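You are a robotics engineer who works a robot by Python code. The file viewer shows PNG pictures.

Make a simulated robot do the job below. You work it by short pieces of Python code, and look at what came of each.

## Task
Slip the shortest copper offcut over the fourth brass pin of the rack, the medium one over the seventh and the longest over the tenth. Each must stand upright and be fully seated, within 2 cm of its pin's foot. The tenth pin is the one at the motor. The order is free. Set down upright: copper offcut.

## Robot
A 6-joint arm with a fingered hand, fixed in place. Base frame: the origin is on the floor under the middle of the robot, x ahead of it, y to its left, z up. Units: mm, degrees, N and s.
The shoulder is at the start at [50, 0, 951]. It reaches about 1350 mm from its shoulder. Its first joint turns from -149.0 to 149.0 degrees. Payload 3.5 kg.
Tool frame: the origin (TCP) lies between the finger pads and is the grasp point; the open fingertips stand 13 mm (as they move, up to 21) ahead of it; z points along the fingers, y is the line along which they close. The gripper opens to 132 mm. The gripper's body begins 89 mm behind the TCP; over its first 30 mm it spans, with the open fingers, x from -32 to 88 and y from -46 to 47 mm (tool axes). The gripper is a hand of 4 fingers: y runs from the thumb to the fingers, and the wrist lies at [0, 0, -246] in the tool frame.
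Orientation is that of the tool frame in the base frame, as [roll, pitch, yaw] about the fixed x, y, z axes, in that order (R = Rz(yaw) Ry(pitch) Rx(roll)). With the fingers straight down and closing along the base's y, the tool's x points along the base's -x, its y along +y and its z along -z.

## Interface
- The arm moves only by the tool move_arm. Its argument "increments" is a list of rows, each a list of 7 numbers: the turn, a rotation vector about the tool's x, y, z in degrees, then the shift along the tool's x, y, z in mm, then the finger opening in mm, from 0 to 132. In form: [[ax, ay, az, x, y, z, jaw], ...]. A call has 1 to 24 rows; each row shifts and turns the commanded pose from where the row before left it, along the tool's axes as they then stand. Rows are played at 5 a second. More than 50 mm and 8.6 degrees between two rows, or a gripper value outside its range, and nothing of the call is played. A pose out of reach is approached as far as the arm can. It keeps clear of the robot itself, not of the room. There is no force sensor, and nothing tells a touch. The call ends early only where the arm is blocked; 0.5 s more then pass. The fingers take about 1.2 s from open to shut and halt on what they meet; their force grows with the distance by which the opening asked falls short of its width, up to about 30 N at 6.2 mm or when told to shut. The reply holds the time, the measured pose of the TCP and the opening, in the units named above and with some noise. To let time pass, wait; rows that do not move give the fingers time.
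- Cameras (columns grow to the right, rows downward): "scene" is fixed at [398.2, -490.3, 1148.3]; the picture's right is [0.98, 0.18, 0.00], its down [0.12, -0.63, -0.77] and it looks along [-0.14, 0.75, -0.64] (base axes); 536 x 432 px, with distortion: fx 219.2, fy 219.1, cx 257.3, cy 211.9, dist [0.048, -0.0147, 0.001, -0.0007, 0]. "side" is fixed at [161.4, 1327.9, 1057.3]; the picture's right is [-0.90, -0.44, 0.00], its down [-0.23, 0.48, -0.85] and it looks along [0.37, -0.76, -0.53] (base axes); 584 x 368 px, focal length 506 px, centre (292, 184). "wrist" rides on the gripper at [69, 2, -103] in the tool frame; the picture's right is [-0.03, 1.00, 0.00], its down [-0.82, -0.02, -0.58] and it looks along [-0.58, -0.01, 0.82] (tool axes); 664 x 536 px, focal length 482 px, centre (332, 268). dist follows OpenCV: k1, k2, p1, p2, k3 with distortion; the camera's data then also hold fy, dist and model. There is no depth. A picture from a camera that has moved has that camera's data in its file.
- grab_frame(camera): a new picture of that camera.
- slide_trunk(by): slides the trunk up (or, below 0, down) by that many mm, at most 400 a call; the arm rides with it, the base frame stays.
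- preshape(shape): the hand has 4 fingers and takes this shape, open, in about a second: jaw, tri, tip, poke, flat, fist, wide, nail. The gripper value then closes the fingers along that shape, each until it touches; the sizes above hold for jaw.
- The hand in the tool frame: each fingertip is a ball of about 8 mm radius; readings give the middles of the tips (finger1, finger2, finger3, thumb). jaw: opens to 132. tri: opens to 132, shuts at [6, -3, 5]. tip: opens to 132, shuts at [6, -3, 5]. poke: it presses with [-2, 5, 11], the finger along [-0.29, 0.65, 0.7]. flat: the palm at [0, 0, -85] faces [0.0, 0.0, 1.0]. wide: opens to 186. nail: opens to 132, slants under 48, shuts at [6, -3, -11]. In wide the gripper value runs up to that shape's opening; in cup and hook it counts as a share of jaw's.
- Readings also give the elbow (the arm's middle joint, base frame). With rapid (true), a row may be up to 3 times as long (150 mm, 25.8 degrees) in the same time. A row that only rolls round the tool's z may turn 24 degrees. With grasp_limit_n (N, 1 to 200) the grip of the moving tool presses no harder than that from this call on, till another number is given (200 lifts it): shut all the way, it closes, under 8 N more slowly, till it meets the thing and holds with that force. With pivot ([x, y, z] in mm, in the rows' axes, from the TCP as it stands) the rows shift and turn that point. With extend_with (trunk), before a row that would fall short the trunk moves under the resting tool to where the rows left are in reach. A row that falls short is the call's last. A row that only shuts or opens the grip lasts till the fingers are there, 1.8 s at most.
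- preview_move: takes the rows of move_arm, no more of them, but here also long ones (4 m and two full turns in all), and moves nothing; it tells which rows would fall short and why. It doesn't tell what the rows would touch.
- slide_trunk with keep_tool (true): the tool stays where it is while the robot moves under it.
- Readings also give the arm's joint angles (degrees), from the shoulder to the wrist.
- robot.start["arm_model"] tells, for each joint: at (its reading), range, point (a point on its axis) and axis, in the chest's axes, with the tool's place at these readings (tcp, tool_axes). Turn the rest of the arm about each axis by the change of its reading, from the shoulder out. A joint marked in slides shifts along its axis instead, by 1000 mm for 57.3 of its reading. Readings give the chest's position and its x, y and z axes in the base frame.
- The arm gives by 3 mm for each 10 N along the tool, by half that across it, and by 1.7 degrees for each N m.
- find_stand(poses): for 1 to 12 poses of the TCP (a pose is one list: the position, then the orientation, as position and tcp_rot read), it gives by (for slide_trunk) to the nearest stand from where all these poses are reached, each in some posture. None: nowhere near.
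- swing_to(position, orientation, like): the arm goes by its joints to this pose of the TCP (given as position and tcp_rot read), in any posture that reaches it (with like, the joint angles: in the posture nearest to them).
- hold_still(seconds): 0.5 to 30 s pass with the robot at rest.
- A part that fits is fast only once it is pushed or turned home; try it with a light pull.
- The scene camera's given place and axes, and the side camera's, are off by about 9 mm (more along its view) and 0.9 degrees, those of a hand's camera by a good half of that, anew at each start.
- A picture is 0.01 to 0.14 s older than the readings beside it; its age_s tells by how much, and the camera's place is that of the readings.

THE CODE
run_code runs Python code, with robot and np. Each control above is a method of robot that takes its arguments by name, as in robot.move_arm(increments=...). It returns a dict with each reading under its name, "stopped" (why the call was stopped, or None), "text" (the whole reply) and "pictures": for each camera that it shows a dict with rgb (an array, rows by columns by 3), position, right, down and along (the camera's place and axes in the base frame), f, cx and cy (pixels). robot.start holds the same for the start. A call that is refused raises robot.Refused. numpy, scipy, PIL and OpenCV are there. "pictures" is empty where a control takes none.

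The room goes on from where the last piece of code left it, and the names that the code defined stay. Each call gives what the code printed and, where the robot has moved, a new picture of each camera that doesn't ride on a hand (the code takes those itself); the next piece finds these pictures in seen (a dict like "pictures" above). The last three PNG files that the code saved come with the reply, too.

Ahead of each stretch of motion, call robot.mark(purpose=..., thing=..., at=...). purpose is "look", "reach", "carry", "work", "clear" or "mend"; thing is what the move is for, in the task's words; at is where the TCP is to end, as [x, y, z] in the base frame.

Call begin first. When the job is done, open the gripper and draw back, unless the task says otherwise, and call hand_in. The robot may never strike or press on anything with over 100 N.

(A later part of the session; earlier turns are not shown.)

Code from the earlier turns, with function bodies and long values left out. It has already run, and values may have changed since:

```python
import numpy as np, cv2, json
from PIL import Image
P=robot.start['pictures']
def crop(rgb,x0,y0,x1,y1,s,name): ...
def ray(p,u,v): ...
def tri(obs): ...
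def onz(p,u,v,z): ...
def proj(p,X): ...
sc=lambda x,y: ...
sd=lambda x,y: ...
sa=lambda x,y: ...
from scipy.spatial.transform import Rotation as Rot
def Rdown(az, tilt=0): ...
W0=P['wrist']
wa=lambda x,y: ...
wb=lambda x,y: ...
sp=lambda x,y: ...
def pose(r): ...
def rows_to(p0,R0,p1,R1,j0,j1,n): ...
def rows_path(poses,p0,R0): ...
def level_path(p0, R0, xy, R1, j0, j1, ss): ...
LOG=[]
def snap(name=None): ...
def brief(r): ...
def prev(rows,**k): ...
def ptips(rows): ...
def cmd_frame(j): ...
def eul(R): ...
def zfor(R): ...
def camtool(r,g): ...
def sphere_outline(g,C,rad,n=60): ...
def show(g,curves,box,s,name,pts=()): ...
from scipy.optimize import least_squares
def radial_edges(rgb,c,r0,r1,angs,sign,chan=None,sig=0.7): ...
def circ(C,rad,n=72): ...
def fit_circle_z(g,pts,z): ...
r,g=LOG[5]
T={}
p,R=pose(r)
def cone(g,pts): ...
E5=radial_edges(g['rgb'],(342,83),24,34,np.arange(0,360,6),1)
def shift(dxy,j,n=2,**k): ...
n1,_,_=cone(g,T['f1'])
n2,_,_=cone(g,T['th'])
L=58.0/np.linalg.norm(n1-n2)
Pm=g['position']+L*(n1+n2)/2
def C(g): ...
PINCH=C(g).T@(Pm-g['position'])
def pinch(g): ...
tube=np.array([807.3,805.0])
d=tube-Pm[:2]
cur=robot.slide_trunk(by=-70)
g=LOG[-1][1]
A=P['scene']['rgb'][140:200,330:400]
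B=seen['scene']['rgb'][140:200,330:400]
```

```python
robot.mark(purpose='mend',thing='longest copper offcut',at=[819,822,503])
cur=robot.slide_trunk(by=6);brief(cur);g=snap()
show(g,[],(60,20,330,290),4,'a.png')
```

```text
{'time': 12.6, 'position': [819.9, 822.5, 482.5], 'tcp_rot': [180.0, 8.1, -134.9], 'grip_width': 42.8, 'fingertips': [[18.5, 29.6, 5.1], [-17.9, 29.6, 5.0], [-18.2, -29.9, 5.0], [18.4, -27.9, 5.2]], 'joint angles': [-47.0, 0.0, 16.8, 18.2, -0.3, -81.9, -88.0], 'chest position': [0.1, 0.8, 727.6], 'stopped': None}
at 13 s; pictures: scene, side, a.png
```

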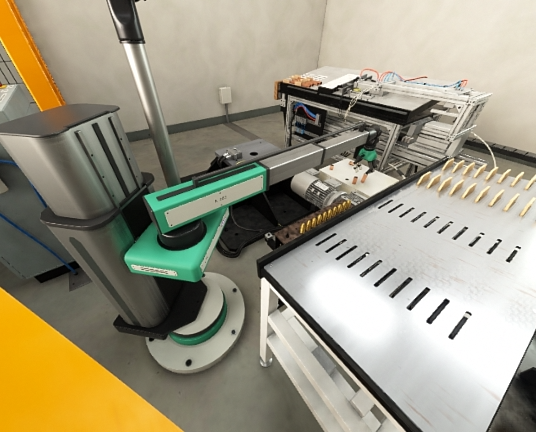

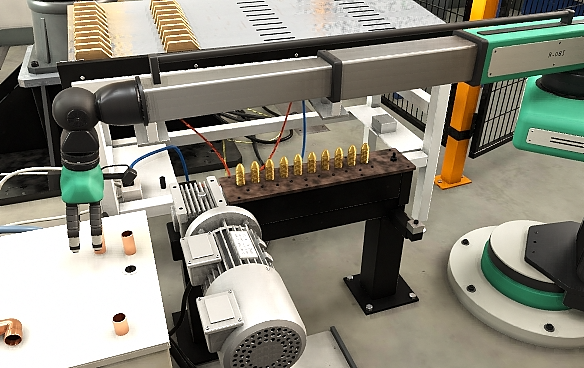

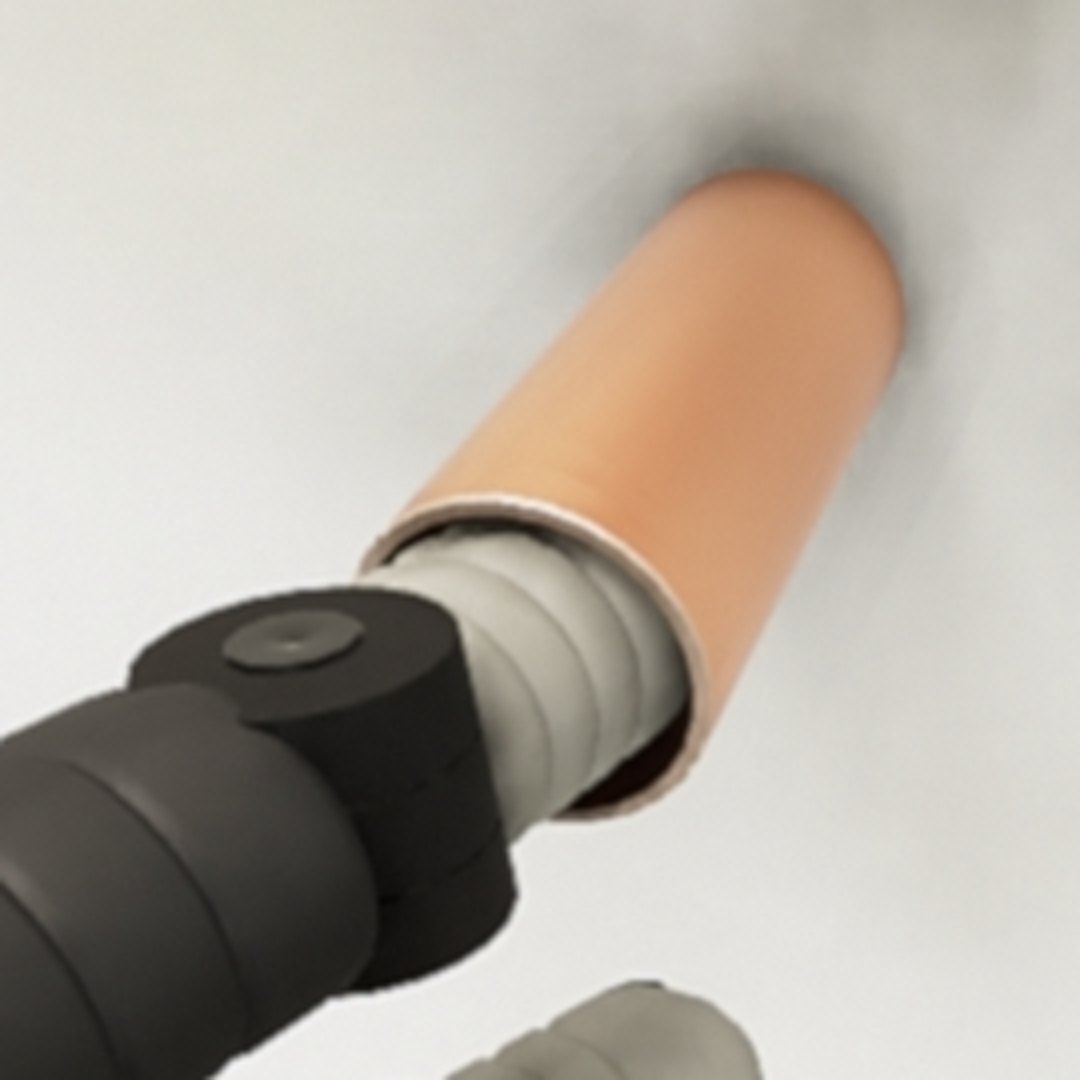

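```python
def circ3(Cc,ax,rad,n=90):
    ax=ax/np.linalg.norm(ax);u=np.cross(ax,[1,0,0]);u/=np.linalg.norm(u);v=np.cross(ax,u);a=np.linspace(0,2*np.pi,n)
    return Cc+rad*(np.outer(np.cos(a),u)+np.outer(np.sin(a),v))
def plane_res(g,pts,Cc,ax,rad):
    out=[]
    for u,v in pts:
        o,d=ray(g,u,v);t=((Cc-o)@ax)/(d@ax);out.append(np.linalg.norm(o+t*d-Cc)-rad)
    return np.array(out)
def side_res(g,pts,Cc,ax,rad):
    out=[]
    for u,v in pts:
        o,d=ray(g,u,v);n=np.cross(d,ax);n/=np.linalg.norm(n);out.append(abs((Cc-o)@n)-rad)
    return np.array(out)
def fit_tube(g,top,foot,side,L,x0,zprior=None):
    def un(x):
        ax=np.array([x[3],x[4],1.]);return x[:3],ax/np.linalg.norm(ax)
    def f(x):
        c,ax=un(x);r=[plane_res(g,top,c,ax,11),plane_res(g,foot,c-L*ax,ax,11),side_res(g,side,c,ax,11)]
        if zprior: r.append([(c[2]-zprior[0])*zprior[1]])
        return np.concatenate(r)
    s=least_squares(f,[*x0,0,0]);c,ax=un(s.x);return c,ax,np.std(s.fun)
cv=lambda L_,x0,y0,s:[(x0+x/s-.5,y0+y/s-.5) for x,y in L_]
top=cv([(362,565),(400,518),(450,497),(510,494),(570,511),(630,550),(685,610),(712,680),(703,750),(660,800),(600,821)],60,20,4)
foot=cv([(700,188),(740,170),(790,170),(840,193),(880,232),(903,285),(905,325)],60,20,4)
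side=cv([(450,468),(550,355),(640,250),(750,662),(820,515),(880,390)],60,20,4)
c,ax,e=fit_tube(g,top,foot,side,60,[828,783,476]);p,R=pose(cur)
print(c,c-60*ax,np.degrees(np.arccos(ax[2])),e,'thumb',pinch(g)+R.apply([0,-28.7,0]))
show(g,[proj(g,circ3(c,ax,11)),proj(g,circ3(c-60*ax,ax,11))],(60,20,330,290),4,'a.png')
g6=LOG[-2][1]
c6,ax6,e=fit_tube(g6,cv([(252,328),(290,309),(340,311),(390,335),(425,385),(427,425),(400,455)],0,0,2),cv([(380,120),(420,108),(465,125),(493,160),(497,190)],0,0,2),cv([(290,260),(340,178),(455,335),(480,250)],0,0,2),60,[828,783,476]);print(c6,c6-60*ax6,np.degrees(np.arccos(ax6[2])),e)
```

```text
[829.1 785.2 477.6] [826.7 793.2 418.2] 7.985861399030892 0.18296850594297867 thumb [826.1 786.  475.5]
[832.  779.1 477.4] [832.1 779.1 417.4] 0.026255544977328314 0.07305910070012339
at 13 s; pictures: a.png
```

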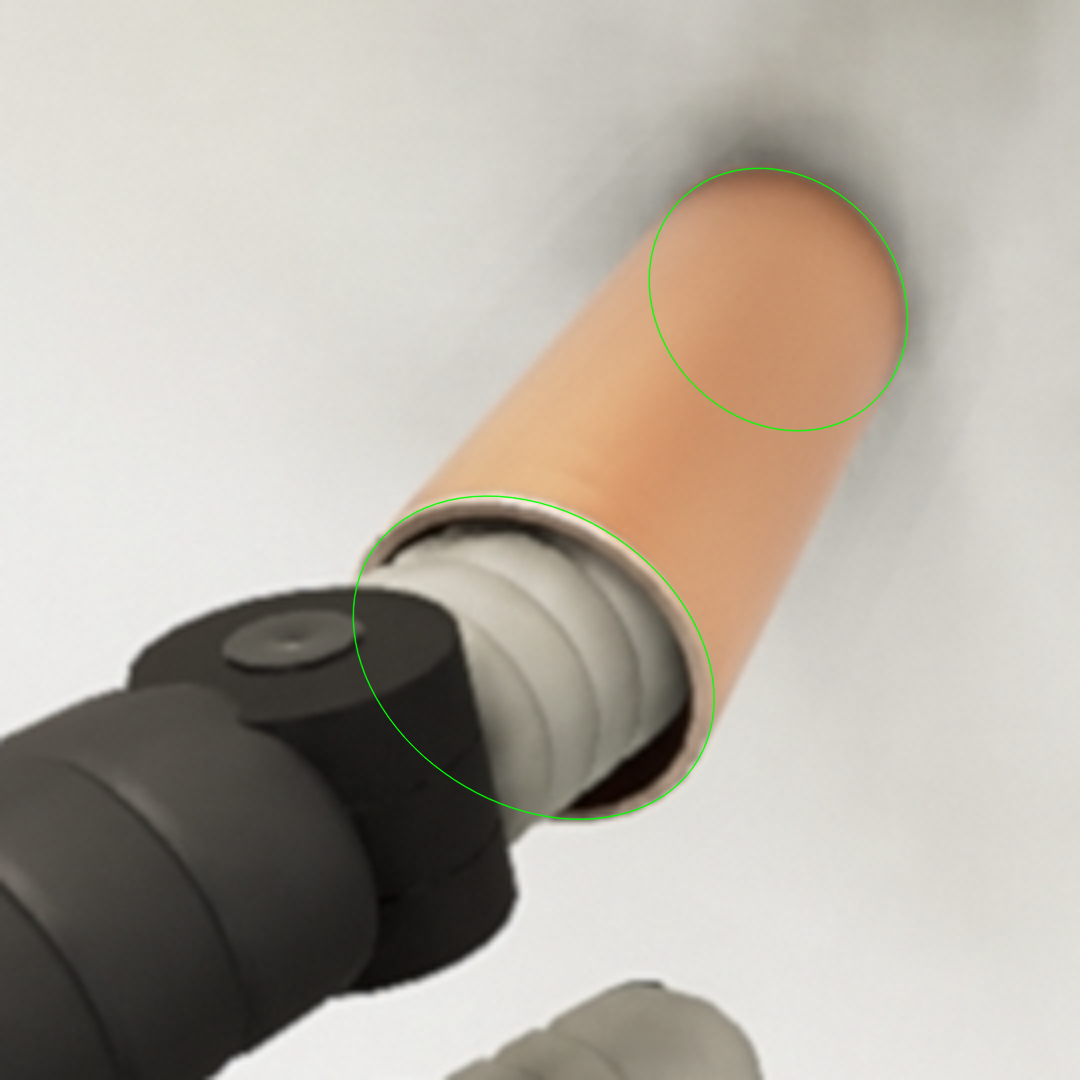

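```python
cur=robot.slide_trunk(by=20);brief(cur)
import time;time.sleep(1.0)
g=snap('w1.png')
show(g,[],(120,0,390,270),4,'a.png')
```

```text
{'time': 13.7, 'position': [818.6, 822.7, 502.4], 'tcp_rot': [180.0, 8.1, -134.9], 'grip_width': 44.8, 'fingertips': [[18.5, 29.6, 5.1], [-17.9, 29.6, 5.0], [-18.2, -29.9, 5.0], [18.2, -29.9, 4.6]], 'joint angles': [-47.0, 0.0, 16.8, 18.2, -0.3, -81.9, -88.0], 'chest position': [-0.6, -0.5, 746.3], 'stopped': None}
at 14 s; pictures: scene, side, w1.png, a.png
```

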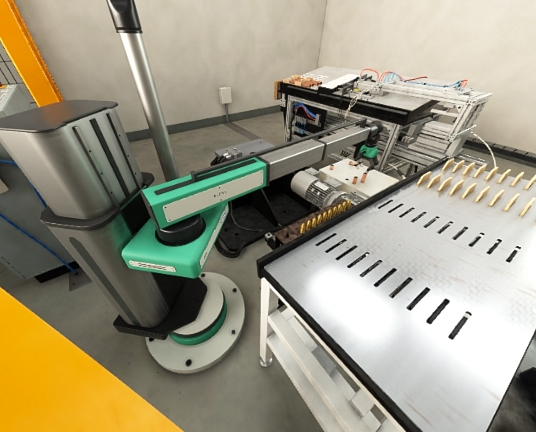

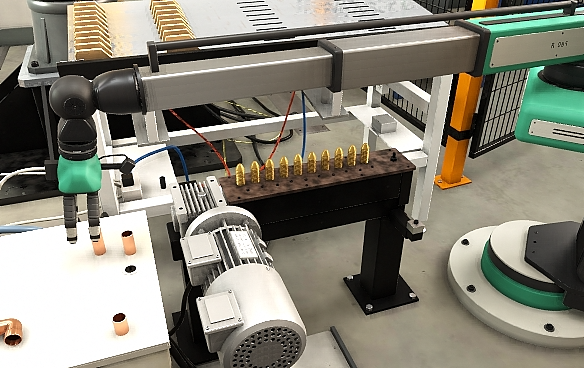

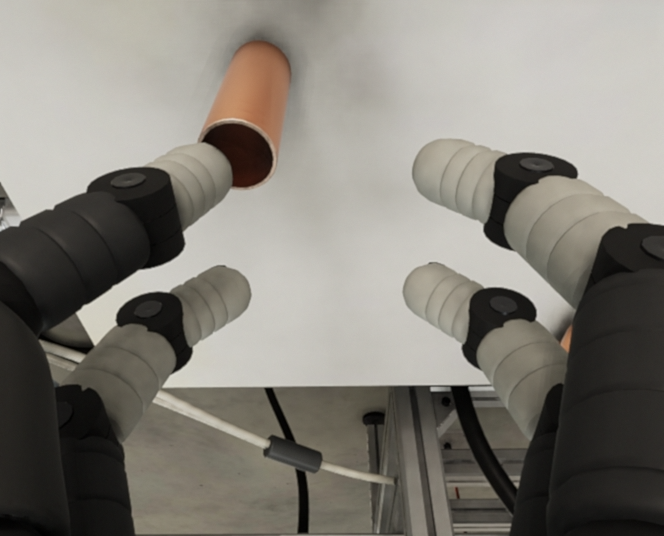

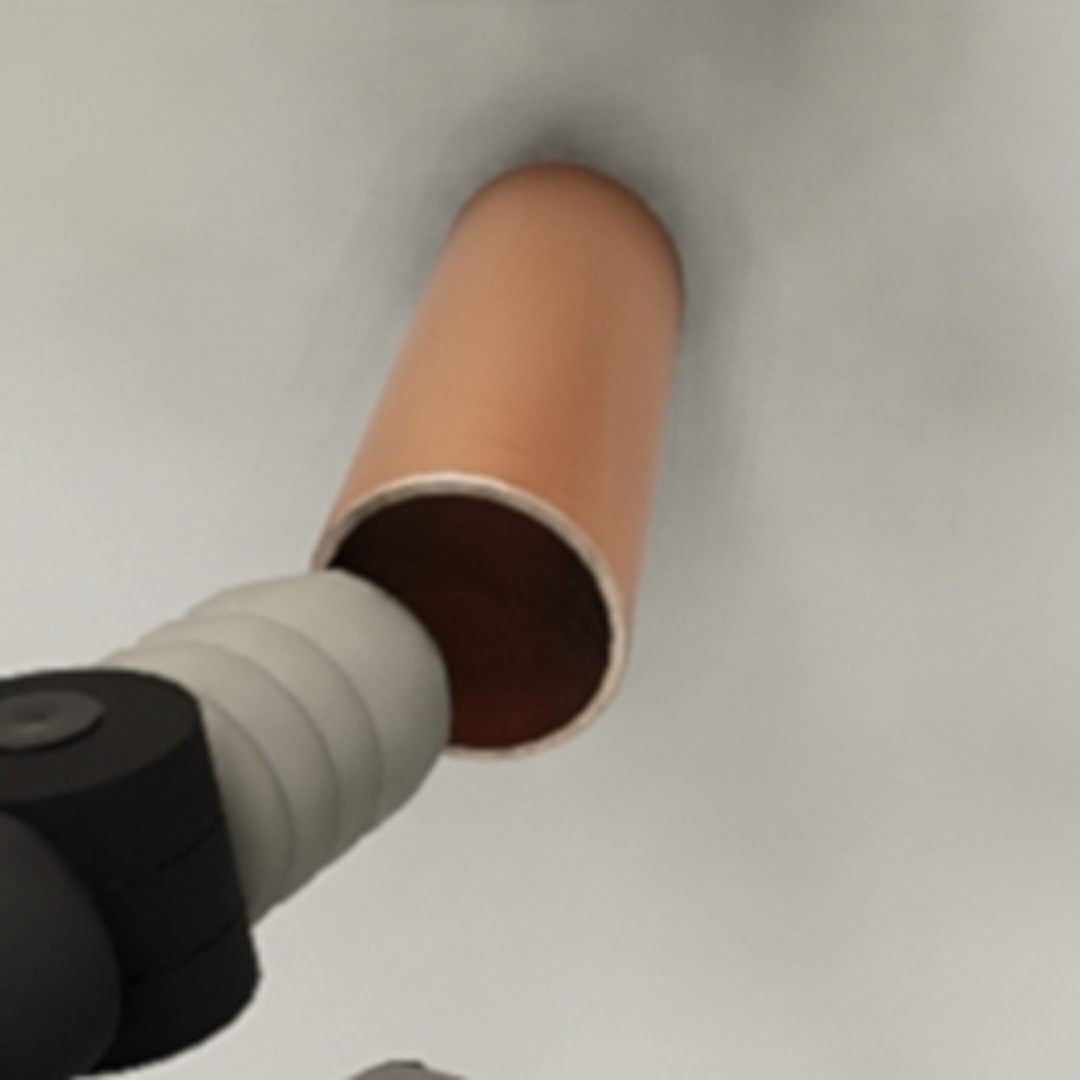

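```python
top=cv([(313,562),(345,515),(400,480),(455,471),(520,484),(580,525),(620,585),(631,640),(615,700),(570,742),(500,760)],120,0,4)
foot=cv([(470,197),(510,168),(555,160),(610,172),(655,207),(680,260)],120,0,4)
side=cv([(355,468),(400,355),(440,258),(645,545),(660,440),(678,330)],120,0,4)
c,ax,e=fit_tube(g,top,foot,side,60,[828,783,476]);p,R=pose(cur)
print(c,c-60*ax,np.degrees(np.arccos(ax[2])),e,'pinch',pinch(g))
E=radial_edges(g['rgb'],(237.3,154.5),28,42,np.arange(-150,100,6),1)
for z in (474,476,478): print(z,np.round(fit_circle_z(g,E,z)[0],2).tolist(),fit_circle_z(g,E,z)[1])
for i in range(4,len(LOG)): print(i,camtool(*LOG[i])[0],pinch(LOG[i][1]))
```

```text
[827.2 791.4 478.2] [827.3 791.5 418.2] 0.13256343652130434 0.15187928327431957 pinch [806.6 804.8 496.1]
474 [830.14, 792.35, 10.33] 0.1729966702706044
476 [828.98, 791.86, 10.16] 0.17010869676545282
478 [827.83, 791.38, 9.99] 0.16722095149422658
4 [  68.8   -0.8 -103.5] [808.7 795.1 540.1]
5 [  69.7    0.4 -103.6] [807.  797.1 540.4]
6 [  70.7    0.2 -103.1] [805.9 804.3 470. ]
7 [  70.5    2.  -103.8] [805.8 806.2 475.5]
8 [  70.    -0.6 -104.4] [806.6 804.8 496.1]
at 14 s; pictures: none, as the robot has not moved
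```

```python
robot.mark(purpose='mend',thing='longest copper offcut',at=[840,809,475])
cur=shift(np.array([827.3,791.4])-pinch(g)[:2],44,n=3);brief(cur);g=snap('w1.png');print(pinch(g))
```

```text
{'time': 14.8, 'position': [838.6, 808.7, 503.3], 'tcp_rot': [180.0, 8.1, -134.9], 'grip_width': 45.0, 'fingertips': [[18.5, 29.6, 5.1], [-17.9, 29.6, 5.0], [-18.2, -29.9, 5.0], [18.2, -29.9, 4.6]], 'joint angles': [-45.7, 0.0, 17.0, 18.2, -0.1, -81.9, -89.3], 'chest position': [-0.6, -0.5, 746.3], 'stopped': None}
[825.6 791.8 496. ]
at 15 s; pictures: scene, side, w1.png
```

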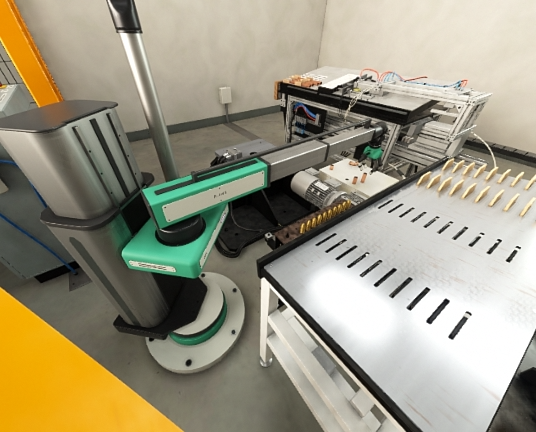

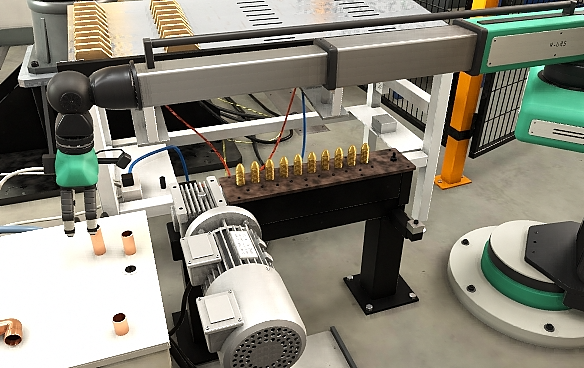

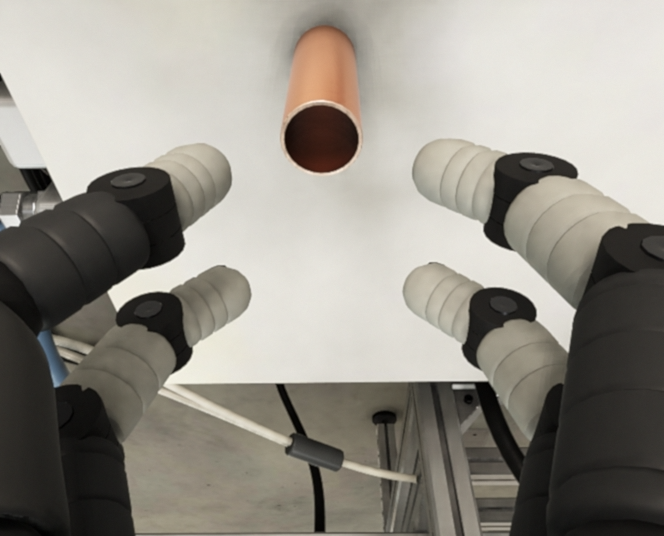

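```python
def rim(g,c0,r0,r1,rin=10.0,angs=np.arange(0,360,6)):
    E=radial_edges(g['rgb'],c0,r0,r1,angs,1);z0=g['position'][2]-120
    x,e=fit_circle_z(g,E,z0);o=g['position'];k=rin/x[2]
    return o+(np.array([x[0],x[1],z0])-o)*k,e
c,e=rim(g,(321.5,139),27,42);print(c,e,c-pinch(g))
robot.mark(purpose='reach',thing='longest copper offcut',at=[839,809,476])
cur=robot.slide_trunk(by=-27);brief(cur);g=snap('w1.png');print(pinch(g))
```

```text
[827.2 792.3 477.4] 0.022703264141449228 [  1.6   0.5 -18.6]
{'time': 15.7, 'position': [838.7, 808.6, 475.5], 'tcp_rot': [180.0, 8.1, -134.9], 'grip_width': 45.0, 'fingertips': [[18.5, 29.6, 5.1], [-17.9, 29.6, 5.0], [-18.2, -29.9, 5.0], [18.2, -29.9, 4.6]], 'joint angles': [-45.7, 0.0, 17.0, 18.2, -0.1, -81.9, -89.3], 'chest position': [-0.6, 1.1, 719.6], 'stopped': None}
[825.5 791.5 469.7]
at 16 s; pictures: scene, side, w1.png
```

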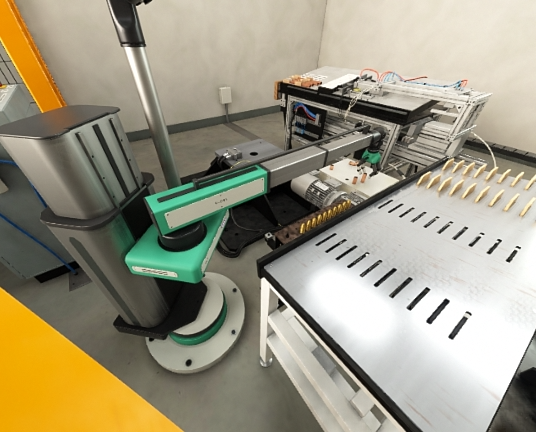

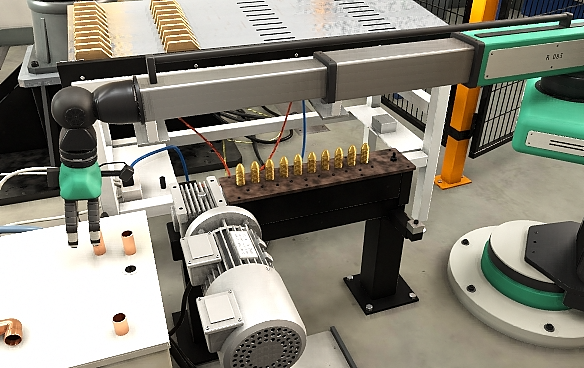

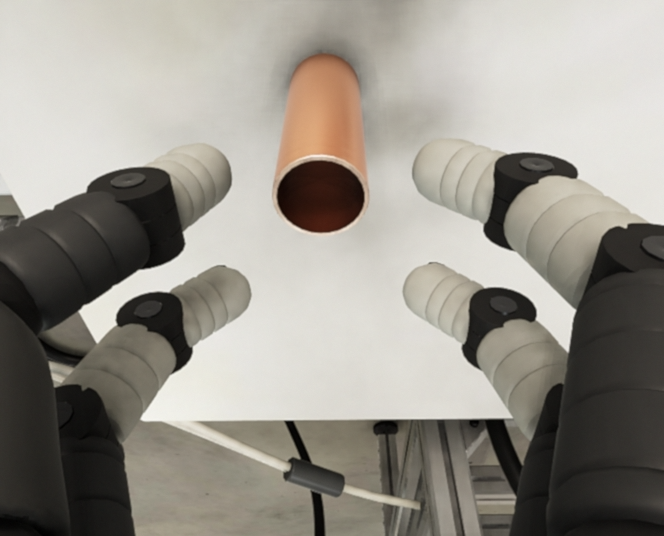

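```python
c,e=rim(g,(321,196),30,48);print(c,e,c-pinch(g))
p,R=pose(cur);d=R.inv().apply([*(c-pinch(g))[:2]*0.7,0])
cur=robot.move_arm(increments=[[0,0,0,*map(float,d),36],[0,0,0,0,0,0,28],[0,0,0,0,0,0,22],[0,0,0,0,0,0,17],[0,0,0,0,0,0,17]]);brief(cur);g=snap('w1.png')
c,e=rim(g,(321,196),30,48);print(c,e,c-pinch(g))
```

```text
[826.9 792.1 478.2] 0.03768031991276685 [1.4 0.5 8.5]
{'time': 18.0, 'position': [840.3, 808.7, 477.6], 'tcp_rot': [180.0, 8.1, -134.9], 'grip_width': 17.3, 'fingertips': [[17.9, 14.4, 3.9], [-17.1, 5.8, 2.8], [-18.7, -5.6, 1.2], [17.7, -17.5, 4.6]], 'joint angles': [-45.7, 0.0, 17.1, 18.2, -0.1, -81.9, -89.3], 'chest position': [-0.6, 1.1, 719.6], 'stopped': None}
[827.2 792.3 477.4] 1.1667758433092208 [ 0.2 -1.5  8.3]
at 18 s; pictures: scene, side, w1.png
```

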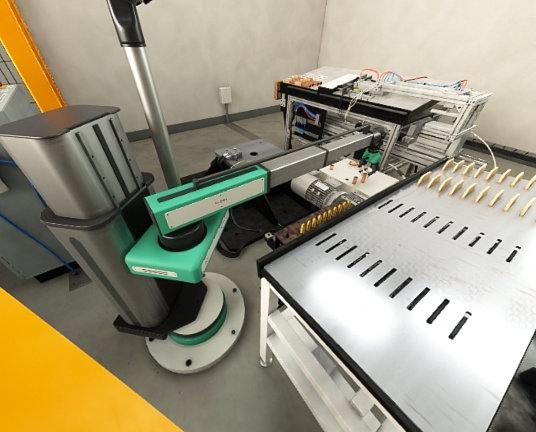

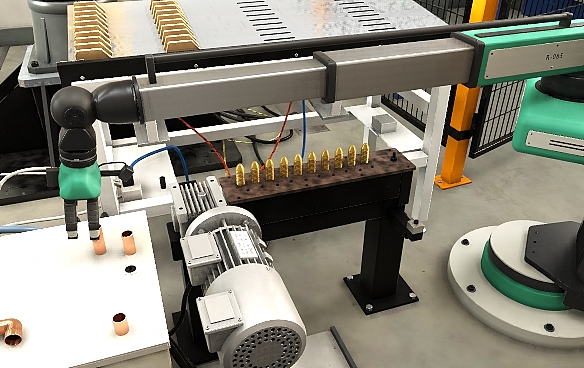

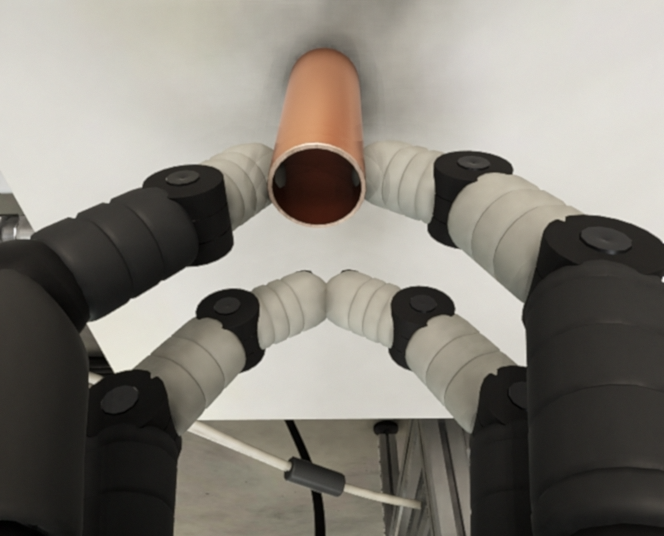

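```python
cur=robot.move_arm(increments=[[0,0,0,0,0,0,17]]*2,grasp_limit_n=8);brief(cur);g=snap('w1.png')
crop(P['side']['rgb'],150,150,330,330,6,'a.png')
crop(W0['rgb'],180,330,380,536,5,'b.png')
```

```text
{'time': 18.9, 'position': [840.4, 808.7, 477.6], 'tcp_rot': [180.0, 8.1, -134.9], 'grip_width': 15.5, 'fingertips': [[18.3, 14.8, 4.8], [-18.3, 7.3, 1.9], [-19.0, -7.7, 1.6], [17.7, -17.5, 4.6]], 'joint angles': [-45.7, 0.0, 17.1, 18.2, -0.1, -81.9, -89.3], 'chest position': [-0.6, 1.1, 719.6], 'stopped': None}
at 19 s; pictures: scene, side, w1.png, a.png, b.png
```

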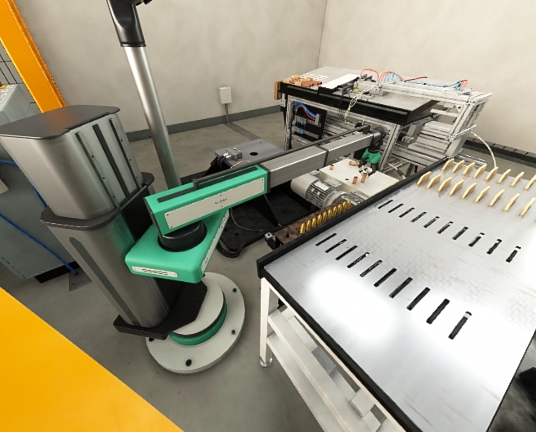

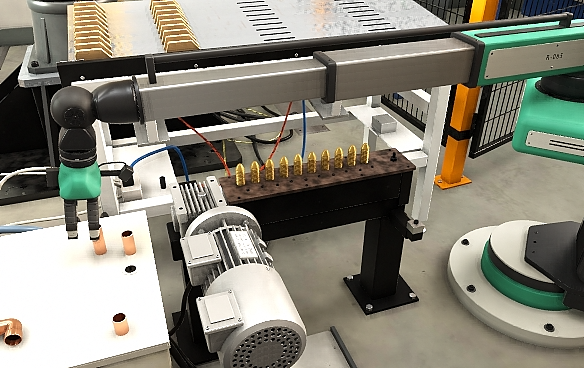

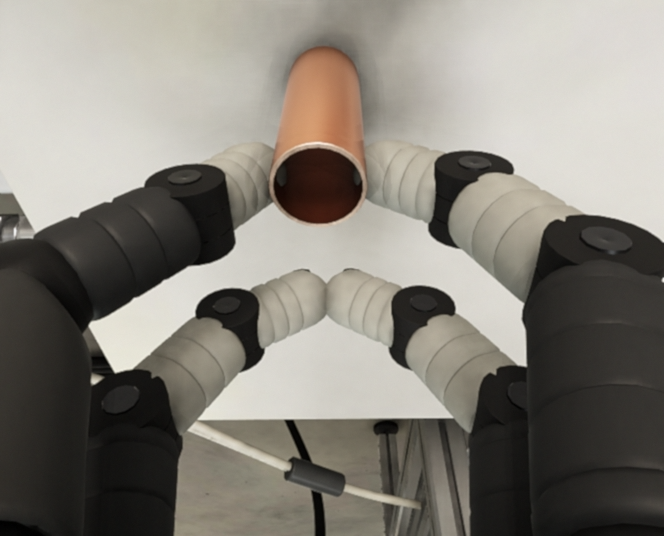

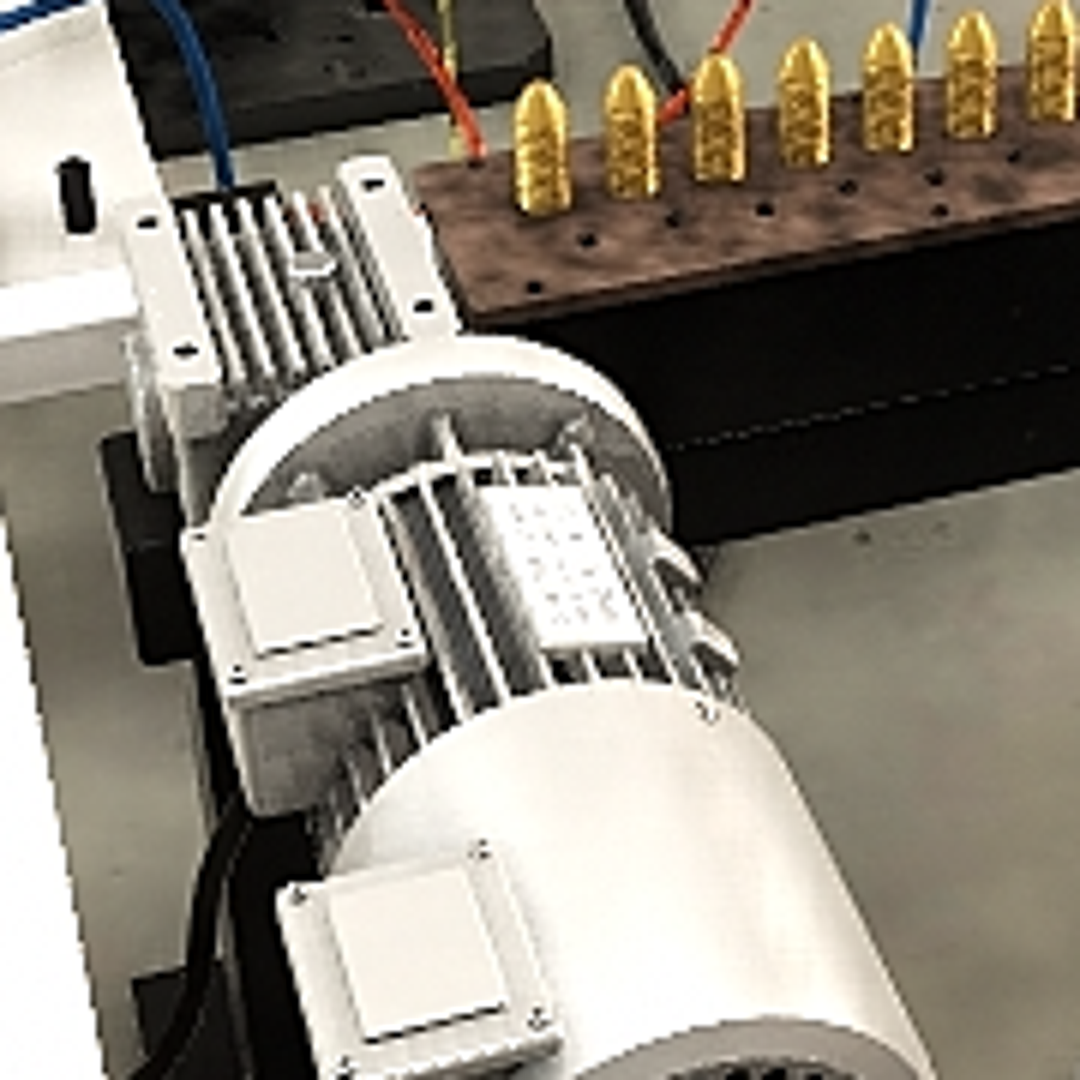

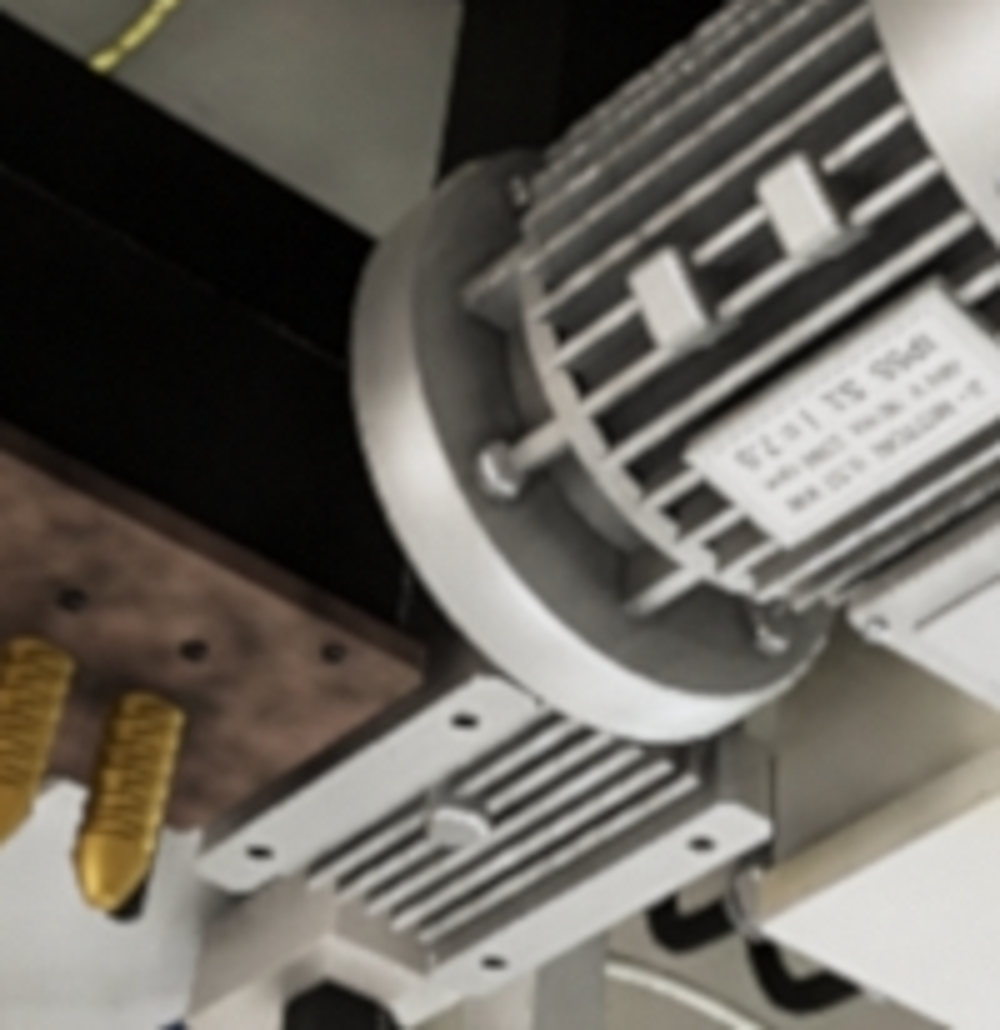

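```python
crop(LOG[2][1]['rgb'],90,380,300,520,6,'a.png')
crop(P['side']['rgb'],220,135,320,200,13,'b.png')
crop(P['side']['rgb'],315,130,415,195,13,'c.png')
```

```text
at 19 s; pictures: a.png, b.png, c.png
```

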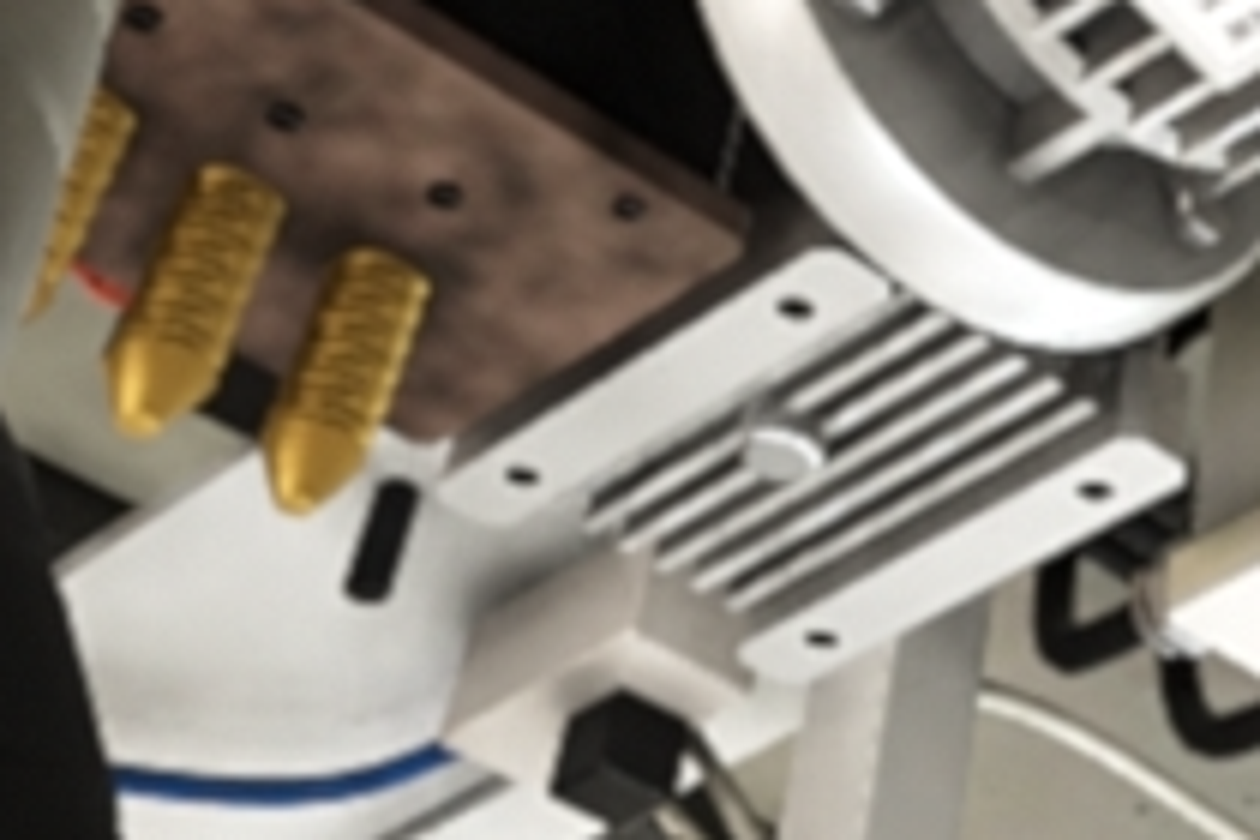

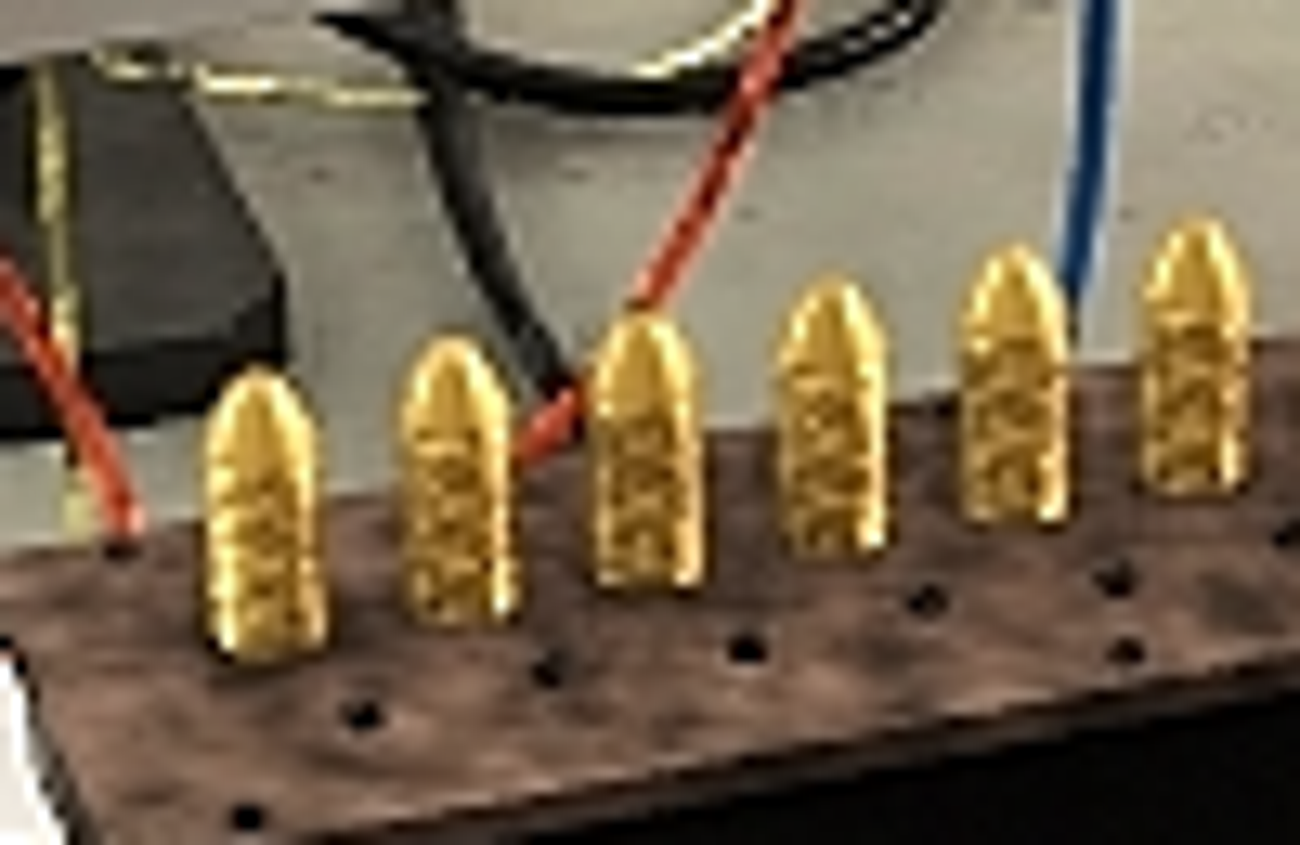

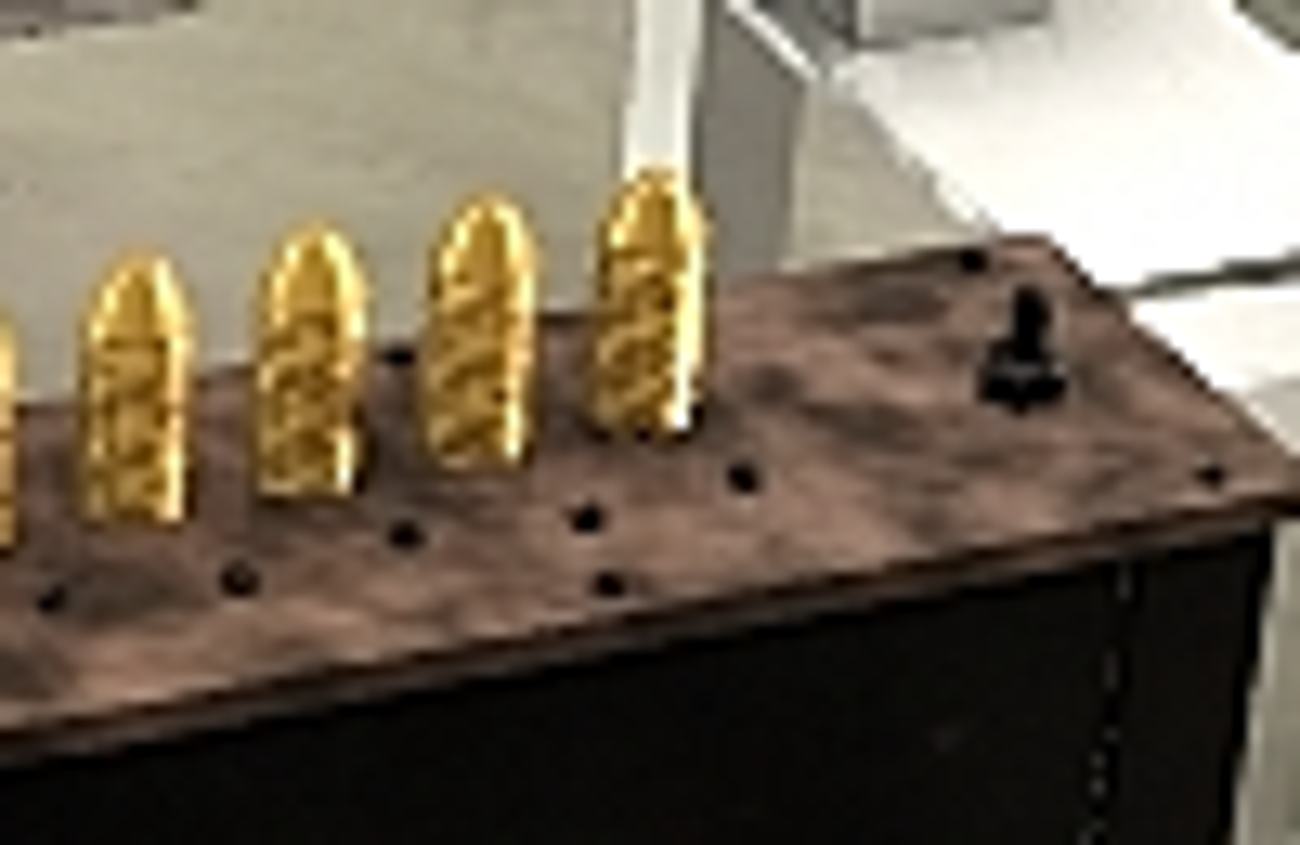

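```python
OBS={}  # name -> list of (camkey,u,v,sigma)
def add(key,x0,y0,s,sig=0.4,**pts):
    for n,(x,y) in pts.items(): OBS.setdefault(n,[]).append((key,x0+x/s-.5,y0+y/s-.5,sig))
add('side',150,150,6,A=(373,183),B=(424,306),Cc=(148,221),Dd=(185,350),s1=(357,495),s2=(404,636),s3=(237,674),s4=(200,539))
add('side',220,135,13,h10=(363,713),h9=(549,670),h8=(745,648),h7=(927,600),h6=(1115,577),hc=(247,817),hm=(1125,650))
add('side',220,135,13,0.7,p10=(258,385),p9=(450,353),p8=(642,325),p7=(832,293),p6=(1015,260))
add('side',315,130,13,0.7,p4=(142,270),p1=(657,183))
add('side',0,200,6,long=(592,203),med=(762,203),short=(717,706),lock=(783,414),tc1=(1008,855),tc2=(874,60))
add(0,180,330,5,A=(259,851),B=(464,720),Cc=(493,963),Dd=(702,845),s1=(876,628))
add(0,60,390,6,h10=(952,420),h9=(806,358),h8=(676,281),h7=(518,214),h6=(373,128),hc=(1120,422),hm=(469,85))
add(0,60,390,6,0.7,p10=(843,718),p9=(695,650),p8=(548,592),p7=(391,522),p6=(226,449))
add(0,380,410,6,med=(247,668),short=(1068,287),lock=(405,408),s2=(118,111),s3=(286,225),s4=(20,370))
OBS['s1']=OBS['s1'][:1]
add(2,90,380,6,A=(521,474),B=(794,307),Cc=(821,638),Dd=(1094,488),h10=(443,194),h9=(285,115),h8=(142,17),hc=(627,206))
add(2,90,380,6,0.7,p10=(297,501),p9=(137,422))
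add(2,260,330,4,long=(574,739),med=(469,639),short=(1052,391),lock=(592,465),tc1=(1046,126),tc2=(102,610),s1=(207,335),s2=(403,223),s3=(517,314),s4=(323,417))
OBS['s4']=[o for o in OBS['s4']]
add(4,0,0,1,0.3,long=(348.08,85.7),tc3=(152,341));add(3,0,0,1,tc3=(197.5,209.8))
e5=cv2.fitEllipse(E5[:,:2].astype(np.float32))[0];add(5,.5,.5,1,0.3,long=e5)
add('scene',250,130,7,0.7,long=(777,298),med=(741,330),short=(574,247),lock=(679,346),p1=(372,660),p10=(696,496),tc1=(483,277),tc3=(1043,354))
def adj(g,x):
    Cm=C(g);Cn=Cm@Rot.from_rotvec(x[:3],degrees=True).as_matrix();h=dict(g)
    h['position']=np.array(g['position'])+Cm@x[3:6];h['right'],h['down'],h['along']=Cn.T;return h
def base(k): return P[k] if isinstance(k,str) else LOG[k][1]
def BA(extra=None):
    names=[n for n in OBS if len(OBS[n])>=2];wk=sorted({o[0] for n in names for o in OBS[n] if not isinstance(o[0],str)})
    X0=np.array([tri([(base(k),u,v) for k,u,v,_ in OBS[n]])[0] for n in names]);nw=len(wk)
    def cams(x):
        c={'side':adj(P['side'],x[6:12]),'scene':adj(P['scene'],x[12:18])}
        for i,k in enumerate(wk): c[k]=adj(adj(LOG[k][1],x[18+6*i:24+6*i]),x[:6])
        return c
    def f(x):
        c=cams(x);X=x[18+6*nw:].reshape(-1,3);r=[]
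        for n,Xi in zip(names,X):
            for k,u,v,s in OBS[n]: r.append((proj(c[k],Xi)-[u,v])/s)
        r+= [x[:3]/0.5,x[3:6]/4,x[6:9]/0.8,x[9:12]/9,x[12:15]/.8,x[15:18]/9]
        for i in range(nw): r+=[x[18+6*i:21+6*i]/0.07,x[21+6*i:24+6*i]/0.7]
        # fingertips: pinch midpoint should be at the reported tool place
        Pt=Tm+Mm@(x[3:6]+Rot.from_rotvec(x[:3],degrees=True).apply(PINCH));r.append((Pt-[18,0.6,5.1])/[1.2,0.8,2])
        if extra: r.append(extra(dict(zip(names,X))))
        return np.concatenate(r)
    s=least_squares(f,np.r_[np.zeros(18+6*nw),X0.ravel()],loss='soft_l1',f_scale=1.5)
    c=cams(s.x);X=dict(zip(names,s.x[18+6*nw:].reshape(-1,3)))
    for n in names: print(n,X[n],[round(float(np.linalg.norm(proj(c[k],X[n])-[u,v])),1) for k,u,v,_ in OBS[n]])
    print(np.round(s.x[:18].reshape(3,6),2).tolist());return s.x,X,c
cts=[camtool(*l) for l in LOG];Tm=np.mean([t for t,M in cts],0);Mm=Rot.from_matrix([M for t,M in cts]).mean().as_matrix();print(Tm)
xb,X,cam=BA()
```

```text
[  69.5    0.6 -103.3]
A [756.1 506.8 442.7] [0.1, 0.1, 0.0]
B [692.9 570.1 442.7] [0.0, 0.1, 0.1]
Cc [817.  567.5 443.4] [0.1, 0.1, 0.2]
Dd [753.7 631.  443.2] [0.0, 0.2, 0.3]
s1 [649.6 678.6 445.2] [0.5, 0.2]
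s2 [597.3 731.9 444.6] [0.6, 0.1, 0.2]
s3 [633.8 768.8 445.6] [0.1, 0.2, 0.2]
s4 [686.4 715.9 445.1] [1.2, 0.1, 0.3]
h10 [663.7 502.4 440.3] [0.1, 0.1, 0.1]
h9 [642.1 474.7 439.5] [0.0, 0.1, 0.1]
h8 [614.6 452.9 439.8] [0.2, 0.1, 0.1]
h7 [591.6 426.  440.2] [0.0, 0.0]
h6 [564.7 403.8 439.8] [0.1, 0.0]
hc [665.8 538.4 439.9] [0.0, 0.1, 0.1]
hm [552.9 425.7 439.5] [0.3, 0.1]
p10 [693.6 484.2 489.2] [0.4, 0.3, 0.1, 0.6]
p9 [669.  458.7 488.8] [0.1, 0.5, 0.5]
p8 [643.2 435.4 490.3] [0.6, 0.2]
p7 [617.8 411.1 490.6] [0.5, 0.2]
p6 [593.3 386.5 490.5] [0.4, 0.2]
p1 [469.8 262.1 487.6] [0.0, 0.1]
long [805.6 807.4 480.9] [0.1, 0.1, 0.0, 0.0, 0.2]
med [774.6 769.9 465.2] [0.1, 0.1, 0.1, 0.2]
short [651.9 932.1 451.1] [0.2, 0.5, 0.3, 0.1]
lock [740.3 810.5 422.3] [0.1, 0.2, 0.2, 0.1]
tc1 [573.8 917.6 418.5] [0.3, 0.2, 0.4]
tc2 [838.1 647.1 422.8] [0.3, 0.1]
tc3 [1055.2  857.   419.5] [0.0, 0.1, 0.1]
[[0.04, 0.05, -0.19, 3.21, 2.02, 2.41], [-0.22, 0.47, 0.13, 0.43, -1.55, 0.34], [0.4, 0.23, 0.01, 0.44, -6.4, 2.76]]
at 19 s; pictures: none, as the robot has not moved
```

```python
def cal(g): return adj(g,xb[:6])
robot.mark(purpose='carry',thing='longest copper offcut',at=[706,497,498])
cur=robot.slide_trunk(by=86);brief(cur);g=snap()
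show(g,[],(220,20,420,240),5,'a.png')
```

```text
{'time': 20.4, 'position': [839.3, 809.5, 562.8], 'tcp_rot': [180.0, 8.1, -134.9], 'grip_width': 16.5, 'fingertips': [[18.7, 17.3, 4.0], [-18.1, 13.4, 4.3], [-18.3, -13.6, 5.0], [17.8, -18.4, 4.8]], 'joint angles': [-45.7, 0.0, 17.1, 18.2, -0.1, -81.9, -89.3], 'chest position': [1.1, 0.0, 805.2], 'stopped': None}
at 20 s; pictures: scene, side, a.png
```

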